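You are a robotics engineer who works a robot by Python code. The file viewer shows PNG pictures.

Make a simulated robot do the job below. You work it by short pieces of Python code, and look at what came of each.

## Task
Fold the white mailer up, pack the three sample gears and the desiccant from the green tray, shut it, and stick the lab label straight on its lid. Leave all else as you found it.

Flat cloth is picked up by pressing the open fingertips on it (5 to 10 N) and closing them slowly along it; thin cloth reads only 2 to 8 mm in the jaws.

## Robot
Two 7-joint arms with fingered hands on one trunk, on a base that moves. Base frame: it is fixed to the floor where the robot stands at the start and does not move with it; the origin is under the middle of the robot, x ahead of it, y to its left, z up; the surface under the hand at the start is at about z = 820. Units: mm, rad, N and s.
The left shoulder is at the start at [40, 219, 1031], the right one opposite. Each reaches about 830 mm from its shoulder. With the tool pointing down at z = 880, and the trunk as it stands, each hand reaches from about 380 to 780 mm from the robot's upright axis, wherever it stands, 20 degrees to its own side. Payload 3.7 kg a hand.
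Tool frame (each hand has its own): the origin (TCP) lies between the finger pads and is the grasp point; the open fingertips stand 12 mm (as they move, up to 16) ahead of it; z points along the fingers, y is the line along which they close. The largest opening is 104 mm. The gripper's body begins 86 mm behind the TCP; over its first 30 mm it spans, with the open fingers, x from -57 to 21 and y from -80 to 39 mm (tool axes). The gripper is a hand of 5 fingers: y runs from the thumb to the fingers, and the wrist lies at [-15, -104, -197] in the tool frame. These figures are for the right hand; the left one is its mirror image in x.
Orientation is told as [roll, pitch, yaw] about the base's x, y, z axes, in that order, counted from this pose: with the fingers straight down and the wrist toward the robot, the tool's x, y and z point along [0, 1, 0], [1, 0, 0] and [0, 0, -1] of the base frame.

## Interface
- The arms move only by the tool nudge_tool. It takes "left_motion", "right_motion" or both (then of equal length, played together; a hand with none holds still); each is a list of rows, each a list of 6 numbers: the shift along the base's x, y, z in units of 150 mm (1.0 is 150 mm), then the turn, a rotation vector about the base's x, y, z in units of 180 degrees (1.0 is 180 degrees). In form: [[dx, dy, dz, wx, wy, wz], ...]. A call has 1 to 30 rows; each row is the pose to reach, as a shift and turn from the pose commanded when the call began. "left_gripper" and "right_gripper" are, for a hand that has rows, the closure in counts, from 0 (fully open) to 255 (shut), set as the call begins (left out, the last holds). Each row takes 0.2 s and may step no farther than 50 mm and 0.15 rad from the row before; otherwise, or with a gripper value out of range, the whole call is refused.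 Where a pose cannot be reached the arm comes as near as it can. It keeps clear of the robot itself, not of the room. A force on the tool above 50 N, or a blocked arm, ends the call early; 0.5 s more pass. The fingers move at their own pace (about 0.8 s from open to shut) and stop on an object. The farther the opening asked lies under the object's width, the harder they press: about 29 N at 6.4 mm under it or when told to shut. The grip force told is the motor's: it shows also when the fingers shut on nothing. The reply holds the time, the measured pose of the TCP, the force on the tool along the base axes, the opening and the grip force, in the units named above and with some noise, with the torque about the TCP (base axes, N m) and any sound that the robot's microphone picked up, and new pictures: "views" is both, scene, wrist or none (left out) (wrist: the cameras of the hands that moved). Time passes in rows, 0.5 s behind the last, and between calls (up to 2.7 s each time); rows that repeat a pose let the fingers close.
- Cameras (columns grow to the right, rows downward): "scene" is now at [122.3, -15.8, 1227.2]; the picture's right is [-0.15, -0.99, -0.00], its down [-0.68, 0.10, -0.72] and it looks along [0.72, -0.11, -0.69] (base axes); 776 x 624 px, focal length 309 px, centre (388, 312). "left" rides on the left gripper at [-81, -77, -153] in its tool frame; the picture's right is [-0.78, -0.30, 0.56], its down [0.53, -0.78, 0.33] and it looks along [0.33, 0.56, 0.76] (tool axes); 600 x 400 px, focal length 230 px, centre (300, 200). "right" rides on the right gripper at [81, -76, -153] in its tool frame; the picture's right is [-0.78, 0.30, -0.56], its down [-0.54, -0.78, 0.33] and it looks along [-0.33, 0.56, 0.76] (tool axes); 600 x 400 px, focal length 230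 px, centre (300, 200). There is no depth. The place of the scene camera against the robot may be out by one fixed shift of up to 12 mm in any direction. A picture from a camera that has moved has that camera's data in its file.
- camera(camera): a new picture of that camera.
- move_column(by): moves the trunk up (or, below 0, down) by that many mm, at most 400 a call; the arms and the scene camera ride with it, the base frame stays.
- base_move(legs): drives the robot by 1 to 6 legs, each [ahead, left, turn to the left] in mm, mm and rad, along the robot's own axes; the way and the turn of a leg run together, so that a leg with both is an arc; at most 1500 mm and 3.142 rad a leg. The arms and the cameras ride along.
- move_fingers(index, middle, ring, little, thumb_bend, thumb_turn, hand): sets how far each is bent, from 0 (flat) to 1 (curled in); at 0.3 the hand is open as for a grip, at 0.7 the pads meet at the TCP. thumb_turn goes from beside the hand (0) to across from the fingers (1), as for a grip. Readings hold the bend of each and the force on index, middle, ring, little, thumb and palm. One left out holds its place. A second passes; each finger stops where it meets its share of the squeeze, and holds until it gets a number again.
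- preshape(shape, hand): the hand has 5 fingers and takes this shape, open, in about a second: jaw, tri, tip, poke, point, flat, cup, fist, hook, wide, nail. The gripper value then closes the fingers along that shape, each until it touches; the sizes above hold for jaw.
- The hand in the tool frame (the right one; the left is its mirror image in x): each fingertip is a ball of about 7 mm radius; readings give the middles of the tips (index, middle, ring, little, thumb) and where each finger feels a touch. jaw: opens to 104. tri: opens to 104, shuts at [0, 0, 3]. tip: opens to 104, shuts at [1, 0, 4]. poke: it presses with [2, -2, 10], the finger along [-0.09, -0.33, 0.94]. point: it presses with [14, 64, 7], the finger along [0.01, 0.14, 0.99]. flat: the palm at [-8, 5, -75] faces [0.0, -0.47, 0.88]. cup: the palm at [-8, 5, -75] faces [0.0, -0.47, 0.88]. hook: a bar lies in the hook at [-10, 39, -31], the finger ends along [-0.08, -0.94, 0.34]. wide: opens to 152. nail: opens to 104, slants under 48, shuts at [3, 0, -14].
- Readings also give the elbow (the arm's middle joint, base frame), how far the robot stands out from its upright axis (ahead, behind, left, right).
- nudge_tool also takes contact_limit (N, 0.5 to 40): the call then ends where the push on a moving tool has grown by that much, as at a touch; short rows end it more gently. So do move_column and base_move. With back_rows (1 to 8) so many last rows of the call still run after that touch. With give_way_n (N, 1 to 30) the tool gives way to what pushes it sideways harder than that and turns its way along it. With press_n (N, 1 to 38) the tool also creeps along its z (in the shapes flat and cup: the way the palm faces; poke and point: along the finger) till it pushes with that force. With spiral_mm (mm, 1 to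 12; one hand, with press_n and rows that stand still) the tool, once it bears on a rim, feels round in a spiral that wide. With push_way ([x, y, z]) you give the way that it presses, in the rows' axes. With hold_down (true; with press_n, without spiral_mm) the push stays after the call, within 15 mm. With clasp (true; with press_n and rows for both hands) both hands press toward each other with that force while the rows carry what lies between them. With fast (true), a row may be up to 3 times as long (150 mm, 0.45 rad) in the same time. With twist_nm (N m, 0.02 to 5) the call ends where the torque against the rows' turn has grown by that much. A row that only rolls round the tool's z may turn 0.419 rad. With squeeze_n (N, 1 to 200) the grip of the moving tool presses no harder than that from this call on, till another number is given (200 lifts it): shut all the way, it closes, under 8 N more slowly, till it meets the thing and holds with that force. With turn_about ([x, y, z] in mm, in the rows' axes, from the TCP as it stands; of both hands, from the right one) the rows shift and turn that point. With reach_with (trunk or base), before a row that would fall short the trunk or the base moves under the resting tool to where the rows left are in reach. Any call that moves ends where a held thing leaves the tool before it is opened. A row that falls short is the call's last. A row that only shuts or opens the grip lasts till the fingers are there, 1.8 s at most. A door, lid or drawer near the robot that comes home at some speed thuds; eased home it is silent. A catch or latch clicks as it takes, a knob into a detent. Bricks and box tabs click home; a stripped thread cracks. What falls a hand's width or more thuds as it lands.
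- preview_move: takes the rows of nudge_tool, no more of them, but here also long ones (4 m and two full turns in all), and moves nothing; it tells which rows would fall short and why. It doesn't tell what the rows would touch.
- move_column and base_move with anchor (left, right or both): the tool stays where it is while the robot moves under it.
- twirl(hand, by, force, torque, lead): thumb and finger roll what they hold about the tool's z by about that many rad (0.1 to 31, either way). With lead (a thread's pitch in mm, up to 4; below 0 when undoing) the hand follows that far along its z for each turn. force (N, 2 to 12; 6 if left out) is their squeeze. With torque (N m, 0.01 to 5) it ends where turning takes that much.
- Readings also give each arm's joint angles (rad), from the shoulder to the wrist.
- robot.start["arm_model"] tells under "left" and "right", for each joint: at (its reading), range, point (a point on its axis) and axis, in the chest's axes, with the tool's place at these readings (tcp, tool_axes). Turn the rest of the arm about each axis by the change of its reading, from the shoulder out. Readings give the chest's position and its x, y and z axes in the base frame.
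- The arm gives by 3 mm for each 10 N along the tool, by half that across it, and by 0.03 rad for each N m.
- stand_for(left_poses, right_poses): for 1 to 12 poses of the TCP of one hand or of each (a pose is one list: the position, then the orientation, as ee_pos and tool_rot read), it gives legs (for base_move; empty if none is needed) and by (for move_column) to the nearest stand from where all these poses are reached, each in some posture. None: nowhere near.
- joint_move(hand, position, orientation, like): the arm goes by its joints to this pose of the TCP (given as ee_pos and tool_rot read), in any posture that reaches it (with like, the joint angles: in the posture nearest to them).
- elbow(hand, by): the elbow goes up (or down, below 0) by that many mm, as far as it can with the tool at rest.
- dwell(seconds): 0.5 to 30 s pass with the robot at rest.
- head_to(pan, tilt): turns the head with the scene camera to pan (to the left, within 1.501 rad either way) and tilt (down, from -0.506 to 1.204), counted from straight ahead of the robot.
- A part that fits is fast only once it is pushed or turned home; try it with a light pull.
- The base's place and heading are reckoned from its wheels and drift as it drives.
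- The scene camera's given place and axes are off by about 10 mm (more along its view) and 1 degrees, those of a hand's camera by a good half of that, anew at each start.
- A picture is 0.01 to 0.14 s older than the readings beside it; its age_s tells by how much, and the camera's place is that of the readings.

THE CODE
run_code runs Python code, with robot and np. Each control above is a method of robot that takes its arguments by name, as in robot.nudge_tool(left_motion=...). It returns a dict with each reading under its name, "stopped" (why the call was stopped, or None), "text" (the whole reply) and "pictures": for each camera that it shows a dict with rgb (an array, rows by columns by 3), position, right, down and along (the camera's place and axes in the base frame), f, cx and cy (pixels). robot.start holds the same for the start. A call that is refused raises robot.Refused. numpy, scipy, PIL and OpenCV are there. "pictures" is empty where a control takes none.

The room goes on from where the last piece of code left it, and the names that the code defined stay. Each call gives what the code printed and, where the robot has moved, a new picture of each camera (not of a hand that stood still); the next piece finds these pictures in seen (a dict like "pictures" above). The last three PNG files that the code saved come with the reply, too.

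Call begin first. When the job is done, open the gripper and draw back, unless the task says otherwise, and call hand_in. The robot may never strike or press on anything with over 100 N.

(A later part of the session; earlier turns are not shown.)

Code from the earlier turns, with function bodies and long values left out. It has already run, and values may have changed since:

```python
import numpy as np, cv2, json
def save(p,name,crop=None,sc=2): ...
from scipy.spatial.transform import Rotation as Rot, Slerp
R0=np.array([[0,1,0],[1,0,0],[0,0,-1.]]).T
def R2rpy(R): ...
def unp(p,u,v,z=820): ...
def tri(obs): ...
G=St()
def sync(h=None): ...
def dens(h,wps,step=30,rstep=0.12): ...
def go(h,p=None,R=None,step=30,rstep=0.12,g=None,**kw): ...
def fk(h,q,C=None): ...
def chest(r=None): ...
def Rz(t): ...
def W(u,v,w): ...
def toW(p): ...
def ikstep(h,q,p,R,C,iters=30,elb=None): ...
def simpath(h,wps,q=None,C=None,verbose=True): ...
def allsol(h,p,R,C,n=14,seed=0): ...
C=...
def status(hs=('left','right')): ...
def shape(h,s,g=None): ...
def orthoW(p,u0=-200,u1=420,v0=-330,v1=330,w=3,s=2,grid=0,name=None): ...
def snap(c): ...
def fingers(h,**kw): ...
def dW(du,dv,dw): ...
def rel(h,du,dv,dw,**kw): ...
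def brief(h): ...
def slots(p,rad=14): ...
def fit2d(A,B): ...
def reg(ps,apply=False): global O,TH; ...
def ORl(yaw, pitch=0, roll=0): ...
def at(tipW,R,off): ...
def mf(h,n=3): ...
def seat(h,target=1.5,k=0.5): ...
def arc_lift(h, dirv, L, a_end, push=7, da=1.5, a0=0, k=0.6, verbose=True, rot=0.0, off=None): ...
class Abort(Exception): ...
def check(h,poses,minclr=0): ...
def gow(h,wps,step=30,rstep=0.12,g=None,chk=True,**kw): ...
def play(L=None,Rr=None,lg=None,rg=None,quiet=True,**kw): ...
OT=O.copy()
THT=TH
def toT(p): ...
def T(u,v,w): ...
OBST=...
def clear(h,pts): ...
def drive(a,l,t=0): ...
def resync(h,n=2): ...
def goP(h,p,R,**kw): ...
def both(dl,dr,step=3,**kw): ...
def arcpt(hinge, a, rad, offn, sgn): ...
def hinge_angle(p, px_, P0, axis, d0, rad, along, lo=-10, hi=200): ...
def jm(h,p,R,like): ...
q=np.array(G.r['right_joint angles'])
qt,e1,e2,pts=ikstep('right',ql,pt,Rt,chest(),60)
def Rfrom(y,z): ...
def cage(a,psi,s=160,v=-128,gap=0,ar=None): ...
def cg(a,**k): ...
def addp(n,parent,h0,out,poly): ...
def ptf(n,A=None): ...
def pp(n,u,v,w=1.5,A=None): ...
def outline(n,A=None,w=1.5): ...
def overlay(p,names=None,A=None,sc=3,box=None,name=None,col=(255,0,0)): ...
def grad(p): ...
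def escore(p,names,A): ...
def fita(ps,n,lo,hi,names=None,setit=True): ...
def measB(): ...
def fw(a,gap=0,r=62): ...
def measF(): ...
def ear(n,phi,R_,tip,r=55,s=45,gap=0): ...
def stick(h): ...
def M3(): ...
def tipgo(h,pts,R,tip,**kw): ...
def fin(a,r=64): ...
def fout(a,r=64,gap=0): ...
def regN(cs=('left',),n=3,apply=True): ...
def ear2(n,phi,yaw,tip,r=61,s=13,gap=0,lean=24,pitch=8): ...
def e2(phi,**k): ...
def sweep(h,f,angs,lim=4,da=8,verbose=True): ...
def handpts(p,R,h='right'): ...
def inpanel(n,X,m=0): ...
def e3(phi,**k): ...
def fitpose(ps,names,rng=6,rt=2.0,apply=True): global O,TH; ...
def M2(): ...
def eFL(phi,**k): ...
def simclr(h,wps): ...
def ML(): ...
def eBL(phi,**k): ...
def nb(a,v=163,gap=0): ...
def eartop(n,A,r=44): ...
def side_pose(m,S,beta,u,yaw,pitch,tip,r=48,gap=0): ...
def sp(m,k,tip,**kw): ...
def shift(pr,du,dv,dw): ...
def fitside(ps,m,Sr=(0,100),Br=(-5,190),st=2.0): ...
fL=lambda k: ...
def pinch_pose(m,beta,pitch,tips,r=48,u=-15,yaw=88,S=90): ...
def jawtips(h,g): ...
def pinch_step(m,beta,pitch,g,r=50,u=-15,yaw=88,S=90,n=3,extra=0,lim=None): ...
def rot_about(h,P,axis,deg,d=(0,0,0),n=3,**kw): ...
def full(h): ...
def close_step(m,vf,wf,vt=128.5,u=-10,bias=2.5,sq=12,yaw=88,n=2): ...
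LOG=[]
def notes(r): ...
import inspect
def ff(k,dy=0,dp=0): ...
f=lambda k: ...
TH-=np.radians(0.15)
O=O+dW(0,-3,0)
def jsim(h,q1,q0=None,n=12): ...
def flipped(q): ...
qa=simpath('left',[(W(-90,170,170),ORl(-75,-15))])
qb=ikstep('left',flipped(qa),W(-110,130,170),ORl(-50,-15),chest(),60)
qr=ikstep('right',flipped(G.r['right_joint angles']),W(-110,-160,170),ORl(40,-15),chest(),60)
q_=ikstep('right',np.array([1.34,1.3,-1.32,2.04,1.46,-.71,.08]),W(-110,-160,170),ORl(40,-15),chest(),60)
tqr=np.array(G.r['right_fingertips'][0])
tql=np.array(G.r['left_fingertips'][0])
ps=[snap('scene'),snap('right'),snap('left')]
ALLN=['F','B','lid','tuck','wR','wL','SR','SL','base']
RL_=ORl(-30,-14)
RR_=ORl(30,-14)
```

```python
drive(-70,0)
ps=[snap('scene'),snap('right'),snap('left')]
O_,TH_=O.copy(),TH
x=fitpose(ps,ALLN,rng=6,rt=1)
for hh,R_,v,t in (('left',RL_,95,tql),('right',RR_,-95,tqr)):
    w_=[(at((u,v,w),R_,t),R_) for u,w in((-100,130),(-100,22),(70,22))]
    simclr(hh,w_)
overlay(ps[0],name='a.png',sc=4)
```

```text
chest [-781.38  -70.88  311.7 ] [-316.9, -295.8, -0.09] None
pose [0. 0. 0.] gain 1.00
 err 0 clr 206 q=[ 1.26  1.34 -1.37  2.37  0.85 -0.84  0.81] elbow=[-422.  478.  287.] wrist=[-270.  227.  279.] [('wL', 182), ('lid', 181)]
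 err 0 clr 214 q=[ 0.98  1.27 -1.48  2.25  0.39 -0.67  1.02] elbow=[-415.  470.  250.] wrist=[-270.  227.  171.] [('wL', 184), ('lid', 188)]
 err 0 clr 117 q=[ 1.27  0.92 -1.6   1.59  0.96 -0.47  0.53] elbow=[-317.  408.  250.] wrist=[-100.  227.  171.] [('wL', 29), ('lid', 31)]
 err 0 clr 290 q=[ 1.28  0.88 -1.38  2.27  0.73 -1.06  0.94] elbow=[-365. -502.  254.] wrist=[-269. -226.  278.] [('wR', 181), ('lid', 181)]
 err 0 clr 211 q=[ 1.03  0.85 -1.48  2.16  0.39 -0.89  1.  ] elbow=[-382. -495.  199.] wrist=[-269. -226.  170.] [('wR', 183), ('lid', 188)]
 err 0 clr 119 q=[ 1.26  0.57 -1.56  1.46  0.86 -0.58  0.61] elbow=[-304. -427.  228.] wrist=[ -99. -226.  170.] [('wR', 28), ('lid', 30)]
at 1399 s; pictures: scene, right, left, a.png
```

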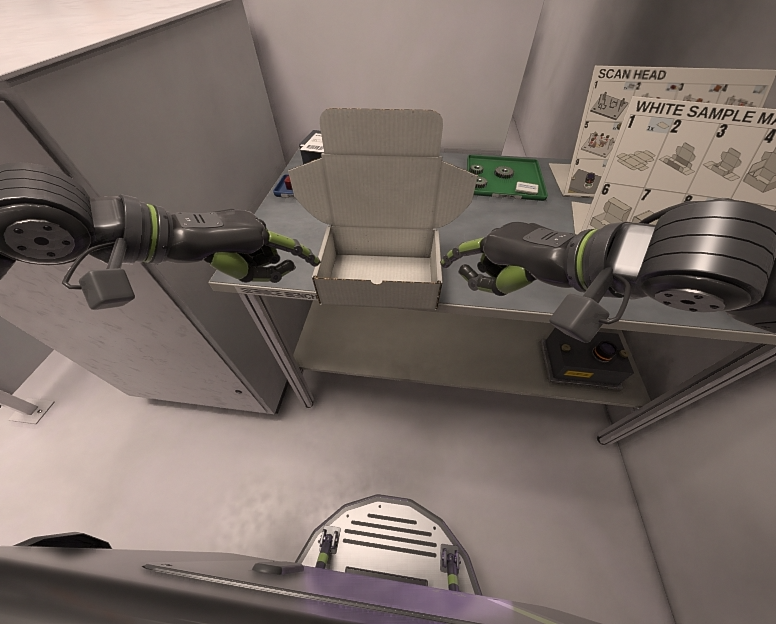

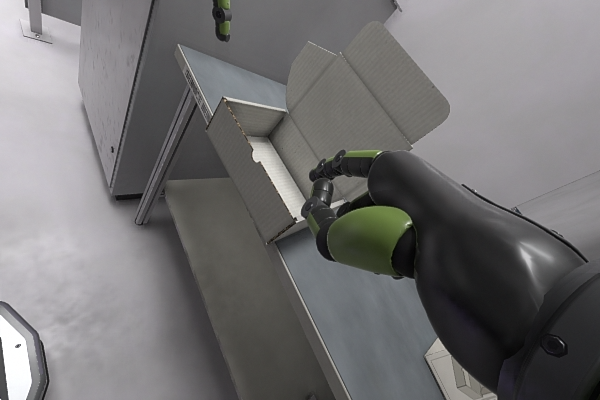

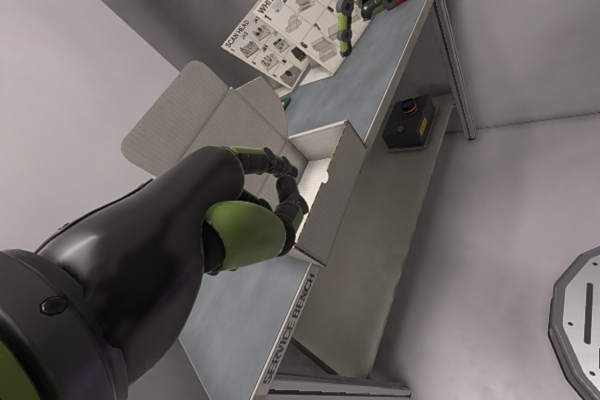

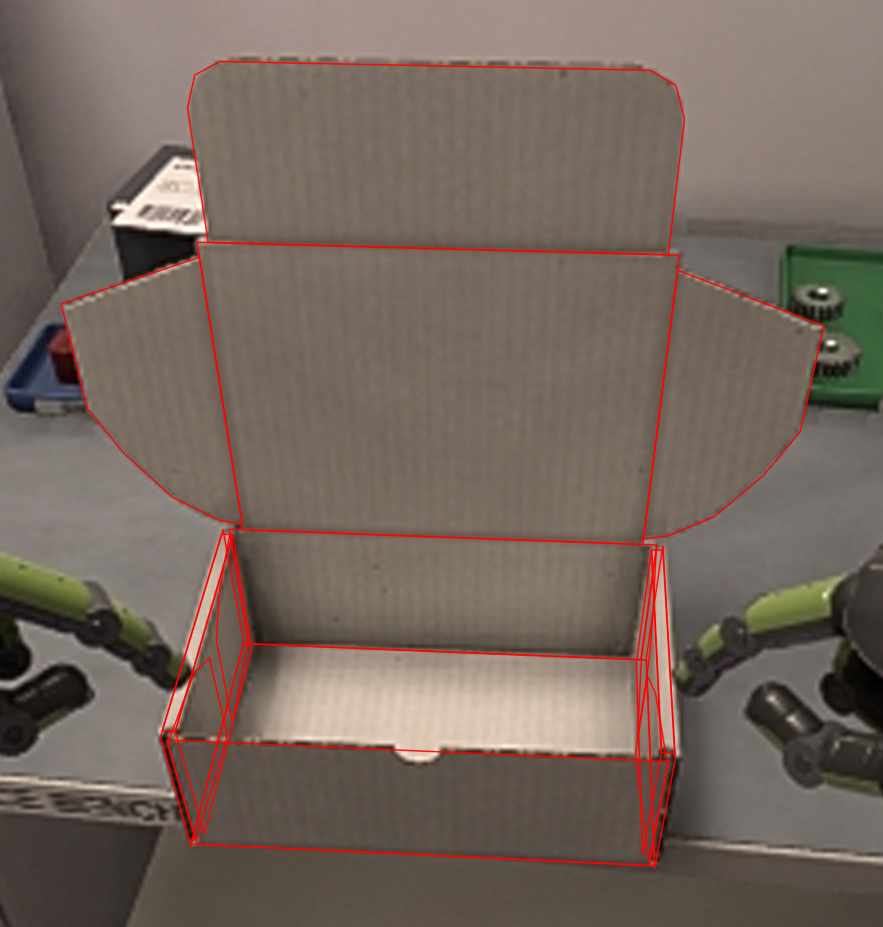

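```python
def two(wl,wr,step=30,rstep=0.12,**kw):
    L=dens('left',wl,step,rstep);R_=dens('right',wr,step,rstep)
    check('left',L);check('right',R_)
    n=max(len(L),len(R_))
    def rs(h,ps):
        if len(ps)==n:return ps
        ps=[G.cmd[h]]+ps;out=[]
        for t in np.linspace(0,len(ps)-1,n+1)[1:]:
            i=min(int(t),len(ps)-2);a=t-i
            out.append((ps[i][0]*(1-a)+ps[i+1][0]*a,Rot.from_rotvec(a*Rot.from_matrix(ps[i+1][1]@ps[i][1].T).as_rotvec()).as_matrix()@ps[i][1]))
        return out
    return play(L=rs('left',L),Rr=rs('right',R_),**kw)
two([(at((-105,95,w),RL_,tql),RL_) for w in(130,22)],[(at((-105,-95,w),RR_,tqr),RR_) for w in(130,22)])
resync('left');resync('right');brief('left');brief('right')
two([(at((-86,95,22),RL_,tql),RL_)],[(at((-86,-95,22),RR_,tqr),RR_)],step=5,contact_limit=3)
brief('left');brief('right')
Ot=T(-50,-35,0);THt=THT
def inB(Oc,Tc,p):return Oc+Rz(Tc)@np.array(p,float)
tl=inB(Ot,THt,(-86,95,22));tr=inB(Ot,THt,(-86,-95,22))
two([(tl-RL_@tql,RL_)],[(tr-RR_@tqr,RR_)],step=6,contact_limit=5)
brief('left');brief('right')
O,TH=Ot.copy(),THt
ps=[snap('scene'),snap('right'),snap('left')]
overlay(ps[0],name='a.png',sc=4)
```

```text
l tcp [-152.5  139.5    6.3] F [ 0.2 -0.  -0.3] ff [0.0, 0.0, 0.1, 0.0, 0.0, 0.0] touch [] th [-141.5  112.    40. ] ix [-105.5   97.9   21.6] None
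r tcp [-154.2 -138.     3.7] F [ 0.1 -0.2 -0. ] ff [0.0, 0.0, 0.0, 0.0, 0.1, 0.1] touch [] th [-142.9 -110.    37.1] ix [-108.8  -95.3   18.7] None
l tcp [-135.4  140.5    3.5] F [0.3 0.  0.9] ff [0.1, 0.0, 0.0, 0.0, 0.0, 0.0] touch [] th [-124.4  113.2   37.3] ix [-88.1  99.3  19.2] None
r tcp [-131.9 -138.7    5.1] F [ 0.1 -0.2 -0.4] ff [0.1, 0.0, 0.0, 0.0, 0.1, 0.0] touch [] th [-120.2 -110.8   38.4] ix [-86.1 -96.4  20.1] None
l tcp [ 18.8 100.    3.7] F [-1.2 -0.2 -0.9] ff [0.5, 0.0, 0.0, 0.1, 0.0, 0.0] touch [(0, [73.4, 57.7, 15.8])] th [29.8 72.6 37.5] ix [65.1 58.9 18.8] None
r tcp [   9.6 -179.7    5. ] F [ 0.2  0.2 -1.2] ff [0.0, 0.0, 0.0, 0.0, 0.0, 0.1] touch [] th [  21.3 -151.9   38.4] ix [  55.2 -138.1   20.8] None
at 1412 s; pictures: scene, right, left, a.png
```

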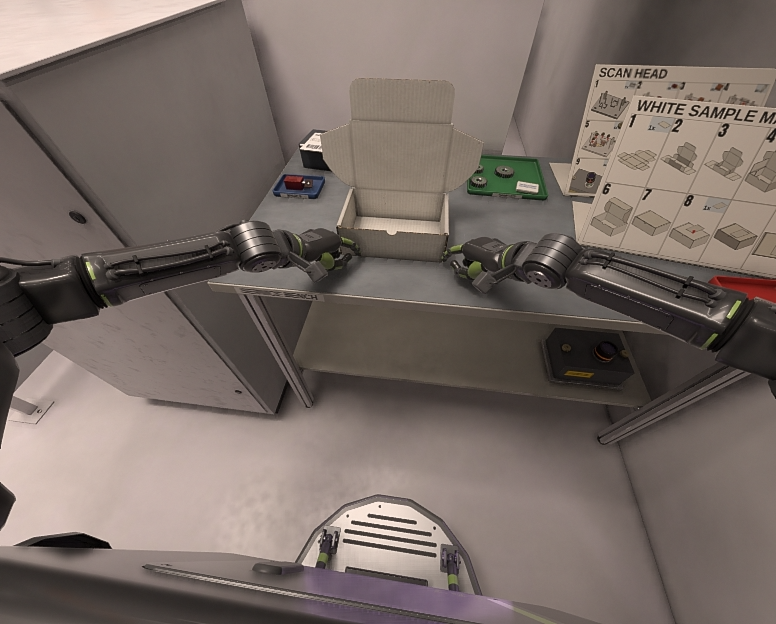

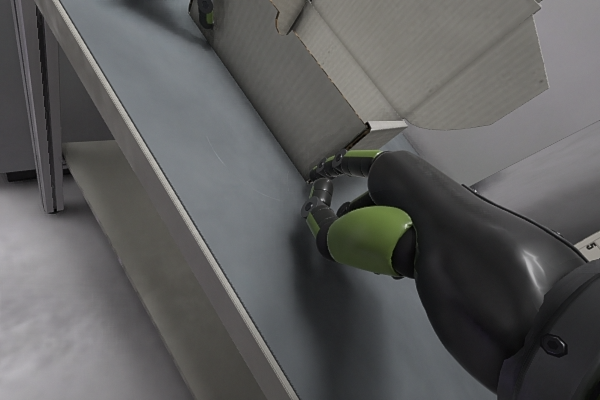

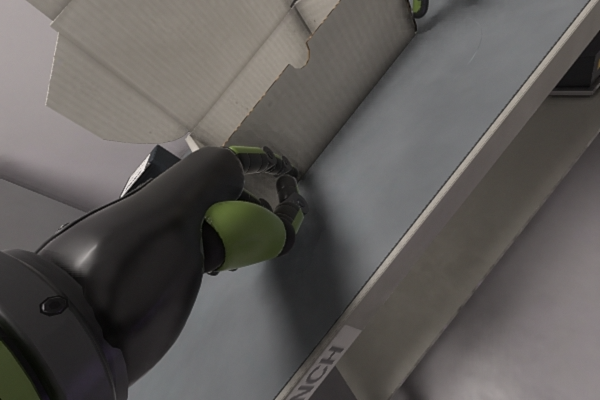

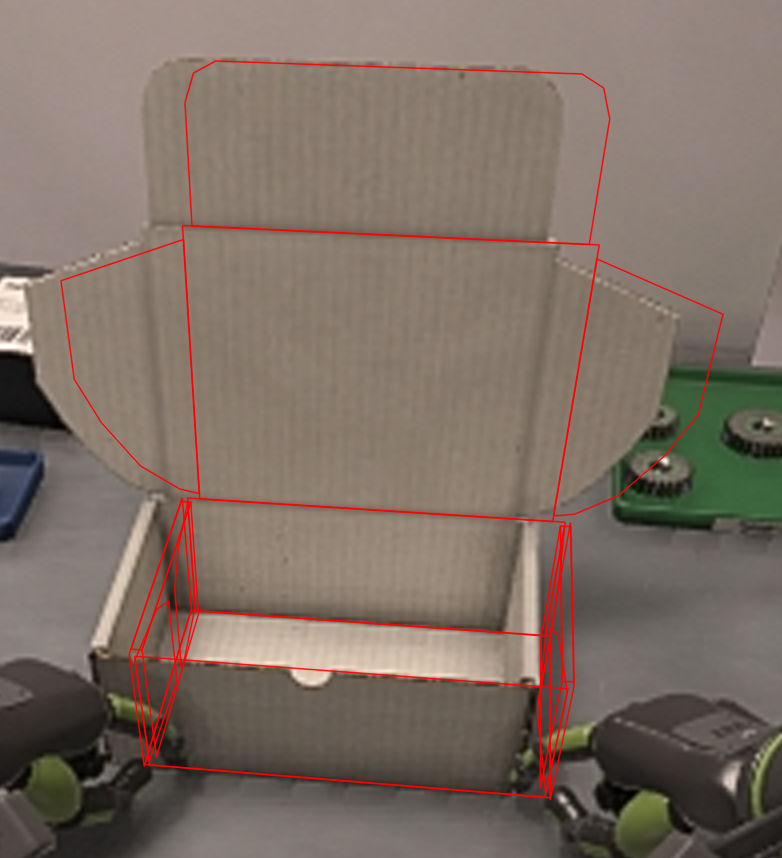

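```python
O=O+dW(0,19,0);fitpose(ps,ALLN,rng=6,rt=2);print(toT(O),np.degrees(TH-THT))
two([shift(G.cmd['left'],-25,10,15),shift(G.cmd['left'],-90,40,170)],[shift(G.cmd['right'],-25,-10,15),shift(G.cmd['right'],-60,-60,170)])
status()
ps=[snap('scene'),snap('right'),snap('left')]
fitpose(ps,ALLN,rng=2,rt=1);print(toT(O),np.degrees(TH-THT))
overlay(ps[0],name='a.png',sc=4)
def rpy(R):return list(map(float,R2rpy(R)))
def ORt(yaw,pitch=0,roll=0):return Rz(THT)@Rot.from_euler('ZYX',[yaw,pitch,roll],degrees=True).as_matrix()@R0
P=[list(map(float,T(*x)))+rpy(ORt(y)) for x,y in(((235,-233,10),10),((312,-232,10),10),((305,-320,10),0),((200,-420,10),0),((-50,-16,15),45))]
print(robot.stand_for(right_poses=P)['text'])
```

```text
pose [-2.25  1.75 -0.1 ] gain 1.11
[-52.25 -14.25   0.  ] -0.10000000000000014
left tcp [-225.9  151.9  173.3] rpy [  0.1 -14.2 -26.1] elbow [-551.  450.  307.] wrist [-355.  233.  340.] clr 159 q [ 1.51  1.18 -1.4   2.09  1.15 -0.89  0.59]
right tcp [-189.6 -223.6  177.6] rpy [  0.1 -13.9  33.4] elbow [-502. -533.  311.] wrist [-306. -316.  346.] clr 307 q [ 1.56  1.   -1.44  1.9   1.28 -0.85  0.42]
pose [-0.75  0.    0.3 ] gain 1.01
[-53.   -14.25   0.  ] 0.19999999999999948
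legs: [[450.0, 0.0, 0.0], [0.0, 0.0, 0.262]]
by: 0.0
at 1415 s; pictures: scene, right, left, a.png
```

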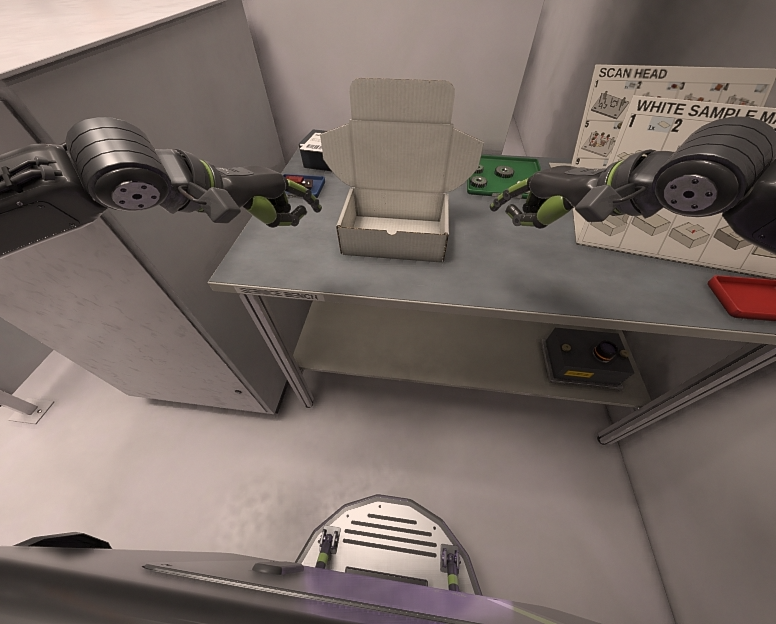

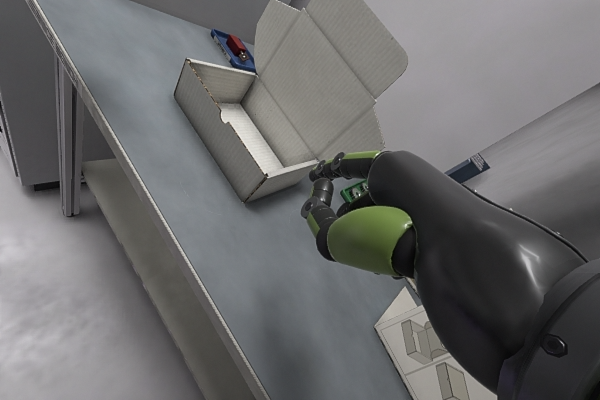

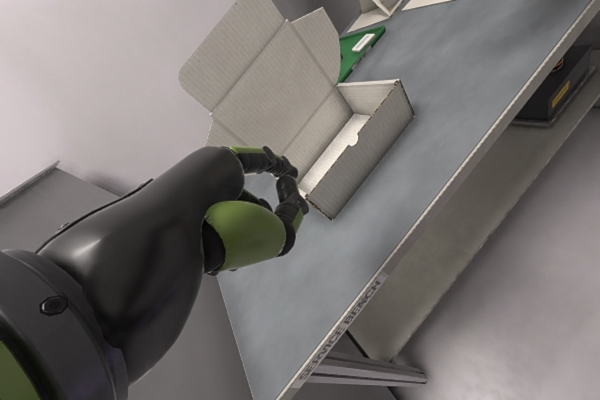

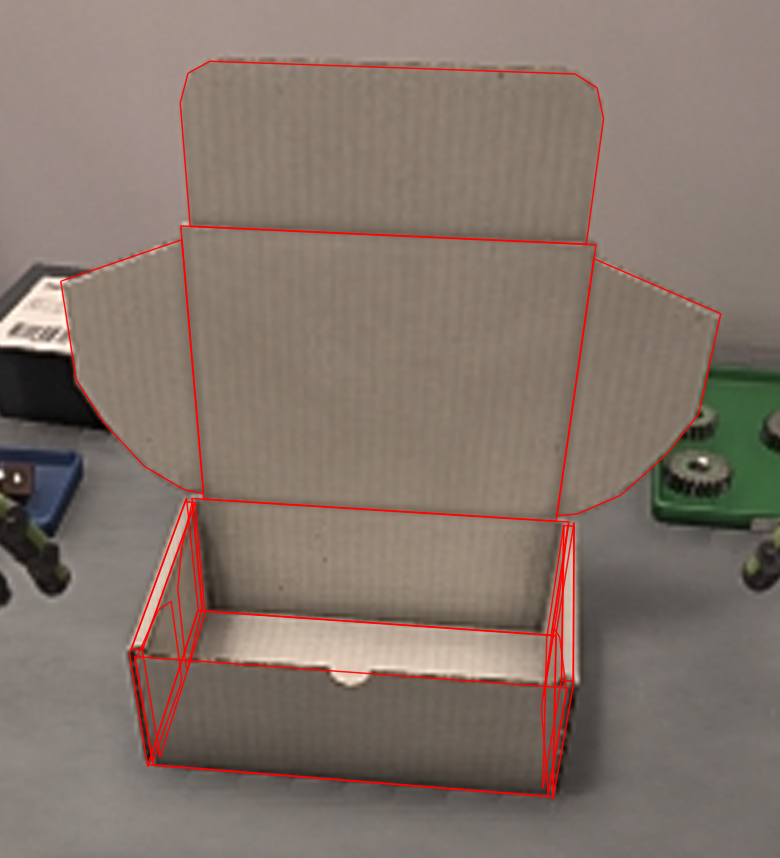

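```python
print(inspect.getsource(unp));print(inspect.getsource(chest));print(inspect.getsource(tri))
p=ps[0]
for z in (150,200,250,300): print('base front z',z,toT(unp(p,(380,496),z)))
print(robot.start['chest position'],robot.start['stands out'],toT(np.array(robot.start['chest position'])),np.degrees(THT))
C=chest();q=np.array(G.r['right_joint angles']);pts=fk('right',q,C)[2];print('shoulder',toT(pts[1]),'chest',toT(C[0]),np.linalg.norm(pts[3]-pts[1]),np.linalg.norm(pts[5]-pts[3]))
for i,t in enumerate(LOG):
    if 'scanner' in t: print(i,[l for l in t.split('\n') if 'scanner' in l or 'robot x' in l or 'stands out' in l])
print(max([float(l.split('[')[1].split(',')[0]) for t in LOG for l in t.split('\n') if l.startswith('robot x')]))
```

```text
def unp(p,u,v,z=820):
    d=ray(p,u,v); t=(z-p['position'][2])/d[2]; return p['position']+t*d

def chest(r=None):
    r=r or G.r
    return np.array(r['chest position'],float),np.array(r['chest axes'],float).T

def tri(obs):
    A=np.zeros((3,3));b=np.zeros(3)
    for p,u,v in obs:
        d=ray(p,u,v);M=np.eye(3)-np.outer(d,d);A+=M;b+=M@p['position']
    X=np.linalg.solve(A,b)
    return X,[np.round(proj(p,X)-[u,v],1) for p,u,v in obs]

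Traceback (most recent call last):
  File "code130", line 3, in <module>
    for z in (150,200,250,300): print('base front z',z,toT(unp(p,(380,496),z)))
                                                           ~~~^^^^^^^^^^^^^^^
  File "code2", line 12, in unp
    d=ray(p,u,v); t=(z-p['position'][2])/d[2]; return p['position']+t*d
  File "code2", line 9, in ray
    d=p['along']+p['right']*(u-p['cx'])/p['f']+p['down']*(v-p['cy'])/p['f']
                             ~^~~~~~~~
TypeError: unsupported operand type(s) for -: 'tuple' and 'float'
at 1415 s; pictures: none, as the robot has not moved
```

```python
for z in (150,200,250,300): print('base front z',z,toT(unp(p,380,496,z)))
print(robot.start['chest position'],robot.start['stands out'],toT(np.array(robot.start['chest position'])),np.degrees(THT))
C=chest();q=np.array(G.r['right_joint angles']);pts=fk('right',q,C)[2];print('shoulder',toT(pts[1]),'chest',toT(C[0]),np.linalg.norm(pts[3]-pts[1]),np.linalg.norm(pts[5]-pts[3]))
for i,t in enumerate(LOG):
    if 'scanner' in t: print(i,[l for l in t.split('\n') if 'scanner' in l or 'robot x' in l or 'stands out' in l])
print(sorted(set([l for t in LOG for l in t.split('\n') if l.startswith('robot x')])))
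```

```text
base front z 150 [-517.8   -28.13 -670.  ]
base front z 200 [-524.2   -30.23 -620.  ]
base front z 250 [-530.6   -32.33 -570.  ]
base front z 300 [-537.    -34.43 -520.  ]
[1.4, -0.0, 1030.3] [574.0, 412.0, 442.0, 511.0] [-491.43  247.84  210.3 ] -4.879324376664327
shoulder [-742.34 -287.35  311.58] chest [-779.98  -68.45  310.9 ] 317.8510147051187 293.47915816576926
['robot x, y, heading: [-246.6, -297.1, -0.089]', 'robot x, y, heading: [-246.6, -297.1, -0.091]', 'robot x, y, heading: [-246.6, -297.2, -0.089]', 'robot x, y, heading: [-246.6, -297.2, -0.091]', 'robot x, y, heading: [-316.7, -295.8, -0.09]', 'robot x, y, heading: [-316.8, -295.8, -0.09]', 'robot x, y, heading: [-316.9, -295.8, -0.09]']
at 1415 s; pictures: none, as the robot has not moved
```

```python
def Cat(u,v,w,dth=0):
    C=chest();return (T(u,v,w),Rz(np.radians(dth))@C[1])
q=np.array(G.r['right_joint angles'])
for cu in (-480,-450,-420):
  for cw in (200,):
    C=Cat(cu,-80,cw)
    for yaw,roll in((0,0),(20,20),(30,30),(45,35),(30,-30)):
        out=[]
        for x in ((235,-233,12),(312,-232,12),(305,-320,12),(200,-420,12)):
            qq,e1,e2,pts=ikstep('right',q,T(*x),ORt(yaw,0,roll),C,80);out.append(round(e1+100*e2))
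        R_=ORt(yaw,0,roll);print(cu,cw,yaw,roll,out,'wrist off',(Rz(-THT)@R_@[-15,-104,-197]).round())
sol=allsol('left',T(-400,230,230),ORt(-5,-25),chest(),n=30)
for q_,pts in sol: print(q_,toT(pts[3]).round(),toT(pts[5]).round())
```

```text
-480 200 0 0 [0, 56, 49, 0] wrist off [-104.  -15.  197.]
-480 200 20 20 [0, 110, 113, 7] wrist off [ -70. -112.  180.]
-480 200 30 30 [50, 144, 183, 72] wrist off [ -34. -149.  163.]
-480 200 45 35 [120, 216, 222, 198] wrist off [  15. -162.  153.]
-480 200 30 -30 [0, 19, 3, 0] wrist off [-133.   22.  178.]
-450 200 0 0 [0, 14, 2, 0] wrist off [-104.  -15.  197.]
-450 200 20 20 [0, 57, 61, 0] wrist off [ -70. -112.  180.]
-450 200 30 30 [6, 115, 121, 32] wrist off [ -34. -149.  163.]
-450 200 45 35 [71, 191, 187, 197] wrist off [  15. -162.  153.]
-450 200 30 -30 [0, 0, 0, 0] wrist off [-133.   22.  178.]
-420 200 0 0 [0, 0, 0, 0] wrist off [-104.  -15.  197.]
-420 200 20 20 [0, 16, 21, 0] wrist off [ -70. -112.  180.]
-420 200 30 30 [0, 64, 71, 0] wrist off [ -34. -149.  163.]
-420 200 45 35 [32, 132, 149, 195] wrist off [  15. -162.  153.]
-420 200 30 -30 [0, 0, 0, 0] wrist off [-133.   22.  178.]
at 1415 s; pictures: none, as the robot has not moved
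```

```python
C=chest()
for q_ in ([0.2,0.15,0,1.9,0,0,1.5],[0.1,0.2,-0.1,1.9,1.5,-0.6,0],[0.2,0.25,-0.2,2.0,1.5,-0.7,0],[-0.2,0.25,0,2.1,1.5,-0.5,0]):
    p_,R_,pts,_=fk('left',np.array(q_),C)
    print(q_,'tcp',(toT(p_)-toT(C[0])).round(),'elbow',(toT(pts[3])-toT(C[0])).round(),'wrist',(toT(pts[5])-toT(C[0])).round(),np.degrees(R2rpy(Rz(-THT)@R_)).round())
status(['left'])
```

```text
[0.2, 0.15, 0, 1.9, 0, 0, 1.5] tcp [570. 204. -58.] elbow [ 122.  266. -303.] wrist [ 385.  253. -173.] [-108.  -28.   58.]
[0.1, 0.2, -0.1, 1.9, 1.5, -0.6, 0] tcp [ 497.   59. -176.] elbow [  91.  280. -307.] wrist [ 365.  236. -211.] [-82. -27.  10.]
[0.2, 0.25, -0.2, 2.0, 1.5, -0.7, 0] tcp [ 456.   11. -127.] elbow [ 121.  293. -298.] wrist [ 367.  214. -159.] [-75. -36.  -5.]
[-0.2, 0.25, 0, 2.1, 1.5, -0.5, 0] tcp [ 438.  107. -207.] elbow [  -1.  298. -305.] wrist [ 281.  264. -233.] [-80. -24.  17.]
left tcp [-224.4  153.   173.3] rpy [  0.1 -14.2 -26.4] elbow [-548.  453.  307.] wrist [-353.  235.  340.] clr 159 q [ 1.51  1.18 -1.4   2.09  1.15 -0.89  0.59]
at 1415 s; pictures: none, as the robot has not moved
```

```python
Cf=Cat(-465,-80,310)
for q_ in ([0.0,0.45,-0.2,2.3,1.5,-0.5,0.2],[0.2,0.5,-0.2,2.3,1.5,-0.5,0.2],[0.2,0.7,-0.35,2.3,1.5,-0.7,0.2],[0.0,0.8,-0.5,2.3,1.2,-0.7,0.4],[-0.2,0.9,-0.5,2.2,1.0,-0.7,0.5],[-0.3,0.8,-0.3,2.2,1.0,-0.5,0.5]):
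    p_,R_,pts,_=fk('left',np.array(q_),Cf);X=handpts(p_,R_,'left')
    print(q_,'tcp',toT(p_).round(),'elbow',toT(pts[3]).round(),'wrist',toT(pts[5]).round(),np.degrees(R2rpy(Rz(-THT)@R_)).round(),'clr %.0f'%clear('left',pts),'box %.0f'%min(inpanel(k,X).min() for k in('wL','lid','F','SL')))
```

```text
[0.0, 0.45, -0.2, 2.3, 1.5, -0.5, 0.2] tcp [-84. -45. 212.] elbow [-405.  273.   23.] wrist [-178.  153.  165.] [-82. -34.   0.] clr 46 box 55
[0.2, 0.5, -0.2, 2.3, 1.5, -0.5, 0.2] tcp [-69. -39. 273.] elbow [-350.  287.   40.] wrist [-155.  160.  218.] [-78. -46.  -2.] clr 40 box 55
[0.2, 0.7, -0.35, 2.3, 1.5, -0.7, 0.2] tcp [-115.  -56.  166.] elbow [-357.  338.   72.] wrist [-162.  160.  200.] [-54. -32. -28.] clr 42 box 68
[0.0, 0.8, -0.5, 2.3, 1.2, -0.7, 0.4] tcp [-164.  -46.   34.] elbow [-406.  360.   82.] wrist [-204.  152.  128.] [-49. -11. -27.] clr 59 box 13
[-0.2, 0.9, -0.5, 2.2, 1.0, -0.7, 0.5] tcp [-196.   22.  -83.] elbow [-447.  382.  106.] wrist [-234.  184.   67.] [-40.   4. -21.] clr 12 box 18
[-0.3, 0.8, -0.3, 2.2, 1.0, -0.5, 0.5] tcp [-129.   29.  -32.] elbow [-472.  363.   89.] wrist [-230.  198.   73.] [-47.  -9.  -7.] clr 18 box 3
at 1415 s; pictures: none, as the robot has not moved
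```

```python
def jtrace(h,q1,q0=None,n=8,C=None):
    C=C or chest();q0=np.array(G.r[h+'_joint angles']) if q0 is None else q0
    for t in np.linspace(0,1,n):
        p,R,pts,_=fk(h,q0+(np.array(q1)-q0)*t,C);print('  tcp',toT(p).round(),'wrist',toT(pts[5]).round(),'elbow',toT(pts[3]).round(),'clr %.0f'%clear(h,pts))
qm=np.array([0.1,0.9,-0.6,2.2,1.15,-0.9,0.5]);qh=np.array([-0.55,0.35,-0.1,1.35,1.15,-0.3,0.5])
jtrace('left',qm,n=6);print();jtrace('left',qh,qm,n=6)
```

```text
tcp [-279.  140.  174.] wrist [-407.  219.  340.] elbow [-601.  437.  306.] clr 159
  tcp [-309.  103.  116.] wrist [-409.  201.  290.] elbow [-592.  429.  266.] clr 167
  tcp [-348.   71.   65.] wrist [-419.  188.  242.] elbow [-597.  420.  221.] clr 181
  tcp [-391.   46.   23.] wrist [-438.  180.  196.] elbow [-618.  411.  176.] clr 201
  tcp [-437.   28.  -11.] wrist [-464.  178.  154.] elbow [-653.  402.  136.] clr 207
  tcp [-484.   20.  -39.] wrist [-498.  181.  116.] elbow [-702.  392.  108.] clr 217

  tcp [-484.   20.  -39.] wrist [-498.  181.  116.] elbow [-702.  392.  108.] clr 217
  tcp [-451.   27.  -79.] wrist [-492.  197.   60.] elbow [-728.  369.   81.] clr 192
  tcp [-435.   49. -134.] wrist [-505.  216.   -2.] elbow [-761.  344.   60.] clr 198
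  tcp [-445.   85. -202.] wrist [-540.  235.  -66.] elbow [-798.  317.   47.] clr 233
  tcp [-489.  128. -276.] wrist [-601.  251. -126.] elbow [-838.  288.   42.] clr 288
  tcp [-574.  172. -348.] wrist [-686.  259. -175.] elbow [-879.  258.   46.] clr 360
at 1415 s; pictures: none, as the robot has not moved
```

```python
qh=np.array([-0.6,0.33,-0.1,1.15,1.15,-0.3,0.5]);jtrace('left',qh,qm,n=3)
shape('left','jaw',200)
for q_ in (qm,qh):
    p_,R_=fk('left',q_,chest())[:2];jm('left',p_,R_,q_)
print(G.r['stands out'])
shape('right','tri',0)
simclr('right',[(T(-330,-300,230),ORt(30,-10,-15))])
```

```text
tcp [-484.   20.  -39.] wrist [-498.  181.  116.] elbow [-702.  392.  108.] clr 217
  tcp [-455.   88. -211.] wrist [-532.  239.  -64.] elbow [-786.  328.   52.] clr 225
  tcp [-686.  196. -406.] wrist [-759.  272. -208.] elbow [-893.  252.   52.] clr 423
left jaw 200 w 22.0 tips [[-6.2, 17.4, 4.0], [10.8, 18.3, 3.5], [27.7, 19.0, 0.0], [43.1, 20.6, -12.3], [0.2, -18.6, 3.5]] bend [0.62, 0.61, 0.61, 0.61, 0.62, 1.0]
None
left tcp [-430.1   35.8  -37.9] rpy [-39.    6.2 -28.7] elbow [-646.  408.  111.] wrist [-444.  197.  117.] clr 217 q [ 0.12  0.92 -0.62  2.2   1.16 -0.89  0.51]
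None
left tcp [-634.5  211.3 -404.8] rpy [-27.1  37.8  55.2] elbow [-840.  270.   53.] wrist [-707.  287. -206.] clr 426 q [-0.6   0.34 -0.11  1.15  1.16 -0.29  0.49]
[595.0, 364.0, 396.0, 544.0]
right tri 0 w 96.7 tips [[9.4, 57.0, 3.1], [-9.3, 59.6, 3.7], [-24.8, -7.8, -55.3], [-36.4, -7.8, -61.6], [-0.5, -58.9, 0.7]] bend [0.31, 0.3, 0.95, 0.96, 0.34, 0.97]
 err 0 clr 331 q=[ 1.75  1.21 -1.43  2.26  1.18 -1.19  0.55] elbow=[-568. -563.  340.] wrist=[-415. -321.  403.] [('wR', 321), ('lid', 341)]
at 1427 s; pictures: scene, right, left
```

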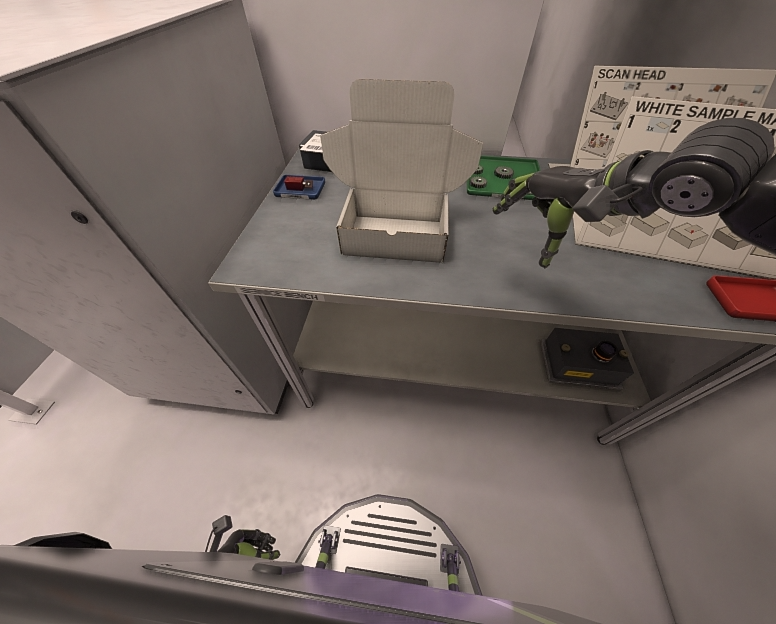

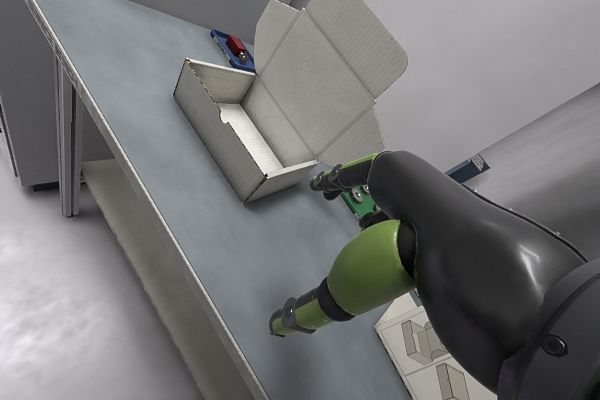

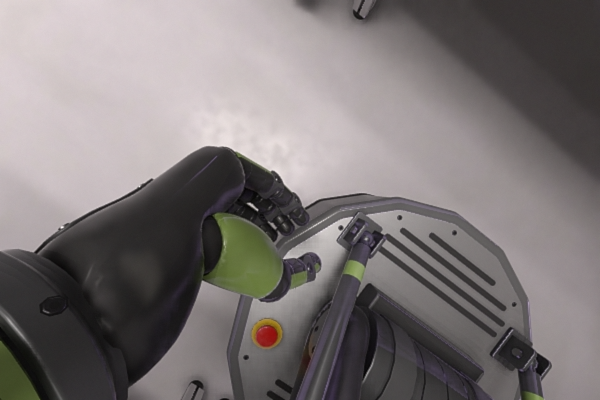

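```python
go('right',T(-300,-310,220),ORt(25,-10,-10))
drive(260,-10)
r=robot.head_to(pan=-0.2,tilt=0.9);G.r=r
print(G.r['stands out'])
```

```text
chest [-514.46  -82.01  312.4 ] [-53.1, -327.2, -0.095] None
[556.0, 364.0, 396.0, 574.0]
at 1434 s; pictures: scene, right, left
```

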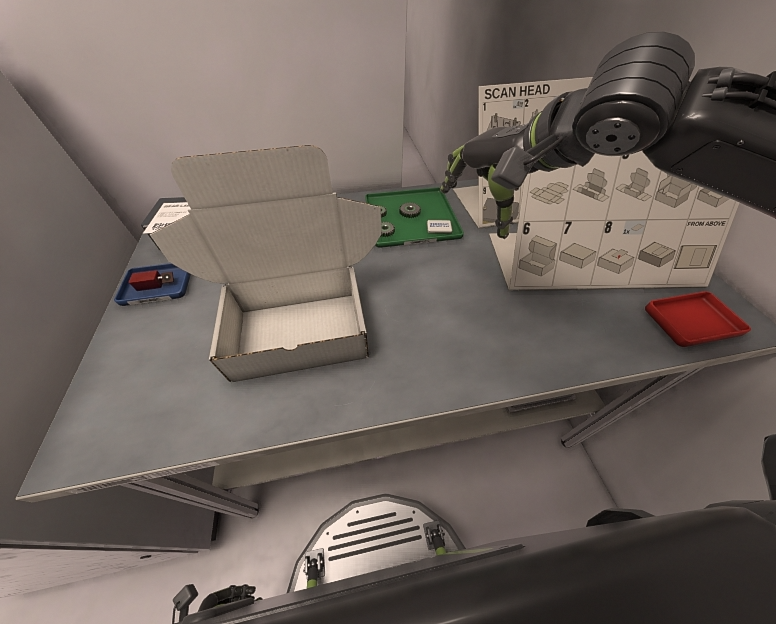

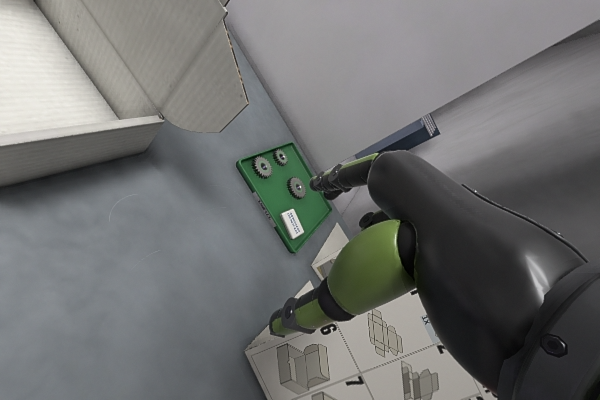

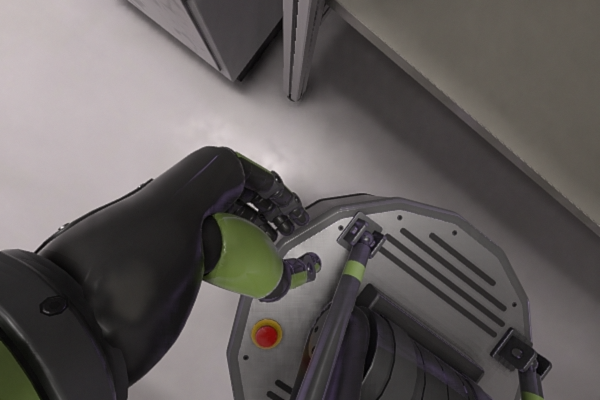

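```python
pl=snap('left');pc=snap('scene')
# shelf front edge from two cameras: intersect rays with the vertical plane candidates
for z in (200,250,300,350):
    print(z,toT(unp(pl,400,62,z)).round(),toT(unp(pl,590,212,z)).round(),toT(unp(pc,230,487,z)).round(),toT(unp(pc,590,414,z)).round())
```

```text
200 [-103.  186. -620.] [ -88. -272. -620.] [-140.  341. -620.] [-153. -908. -620.]
250 [-140.  190. -570.] [-127. -210. -570.] [-152.  320. -570.] [-165. -872. -570.]
300 [-177.  194. -520.] [-166. -147. -520.] [-164.  299. -520.] [-176. -837. -520.]
350 [-214.  198. -470.] [-205.  -85. -470.] [-176.  279. -470.] [-188. -801. -470.]
at 1436 s; pictures: none, as the robot has not moved
```

```python
r=robot.base_move(legs=[[60,0,0]],contact_limit=5);G.r=r;notes(r);sync();print('chest',toT(chest()[0]),r['stopped'])
ps=[snap('scene'),snap('right')]
Tb=toT(O),TH-THT
fitpose(ps,ALLN,rng=8,rt=2);print(toT(O),np.degrees(TH-THT),Tb)
overlay(ps[0],name='a.png',sc=3)
simclr('right',[(T(170,-330,130),ORt(20,-12,-15))])
```

```text
chest [-453.45  -81.92  312.6 ] None
pose [ 3.5  -3.25  0.1 ] gain 1.49
[-49.49 -17.49   0.  ] 0.2999999999999996 (array([-53.  , -14.25,   0.  ]), np.float64(0.00349065850398865))
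 err 0 clr 25 q=[ 1.51  0.88 -1.53  1.66  0.86 -0.93  0.59] elbow=[-154. -516.  300.] wrist=[  71. -327.  298.] [('wR', 72), ('lid', 130)]
at 1440 s; pictures: scene, right, left, a.png
```

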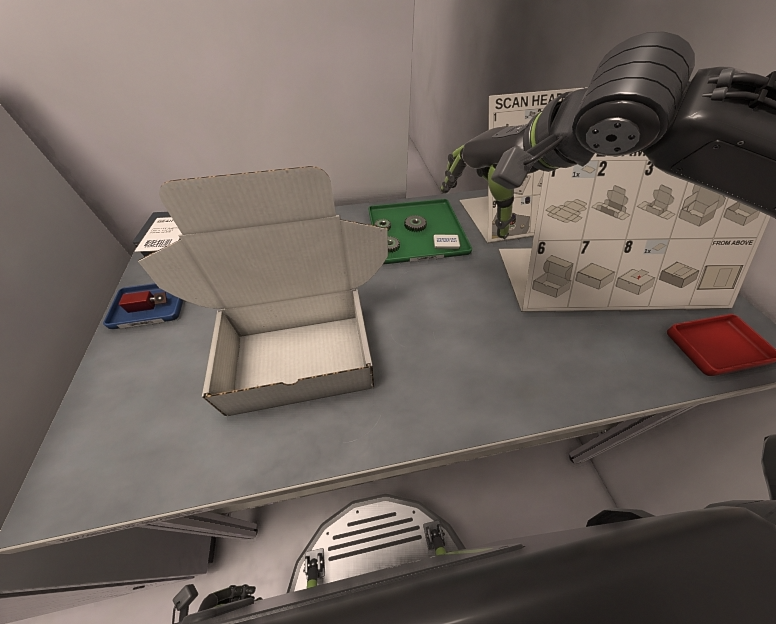

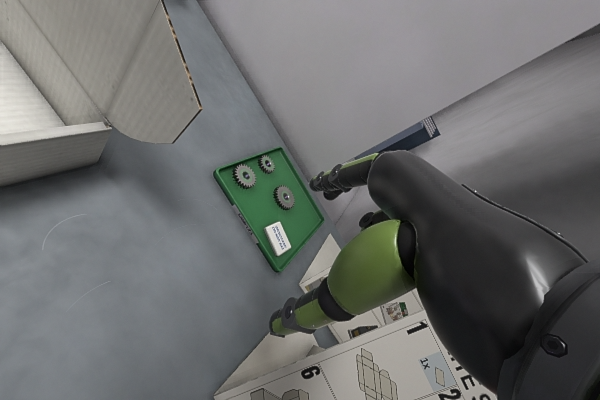

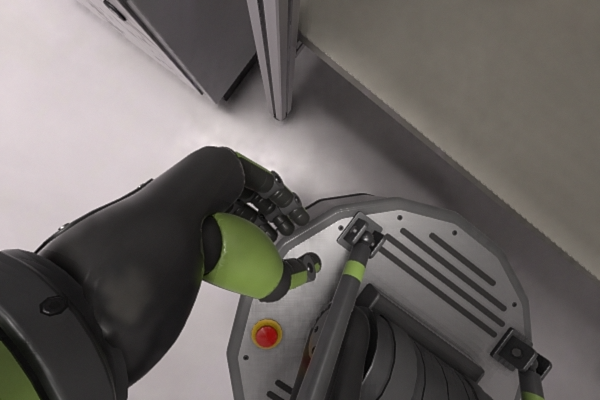

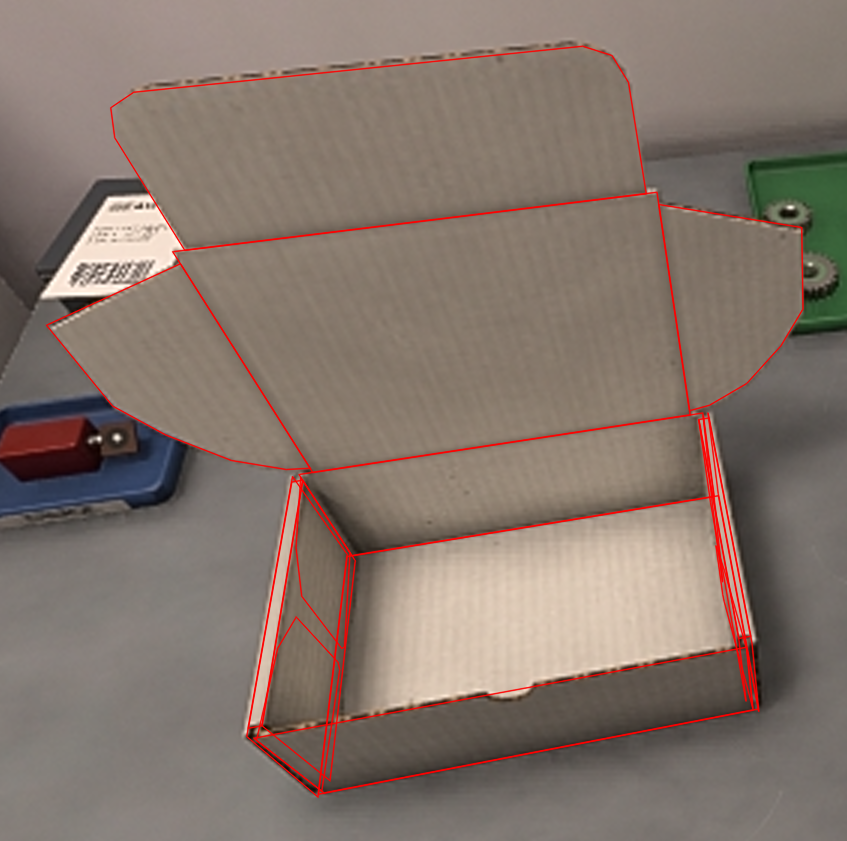

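```python
pc=ps[0]
print('board foot',toT(unp(pc,530,310)).round(),toT(unp(pc,735,308)).round(),'2nd',toT(unp(pc,488,240)).round())
go('right',T(150,-330,130),ORt(20,-12,-15),step=20);status(['right'])
pr=snap('right');pc=snap('scene');save(pr,'a.png',sc=2)
def orthoT(p,u0,u1,v0,v1,w,s,grid,name):
    global O,TH
    O_,T_=O,TH;O,TH=OT,THT
    try: return orthoW(p,u0,u1,v0,v1,w,s,grid,name)
    finally: O,TH=O_,T_
orthoT(pr,140,420,-500,-170,14,3,20,'b.png')
```

```text
board foot [ -22. -473.    0.] [ -99. -879.    0.] 2nd [ 202. -477.    0.]
right tcp [ 196.2 -313.9  131.7] rpy [-15.1 -12.2  19.9] elbow [-166. -526.  301.] wrist [  48. -328.  301.] clr 37 q [ 1.52  0.93 -1.54  1.76  0.85 -0.96  0.63]
at 1444 s; pictures: scene, right, a.png, b.png
```

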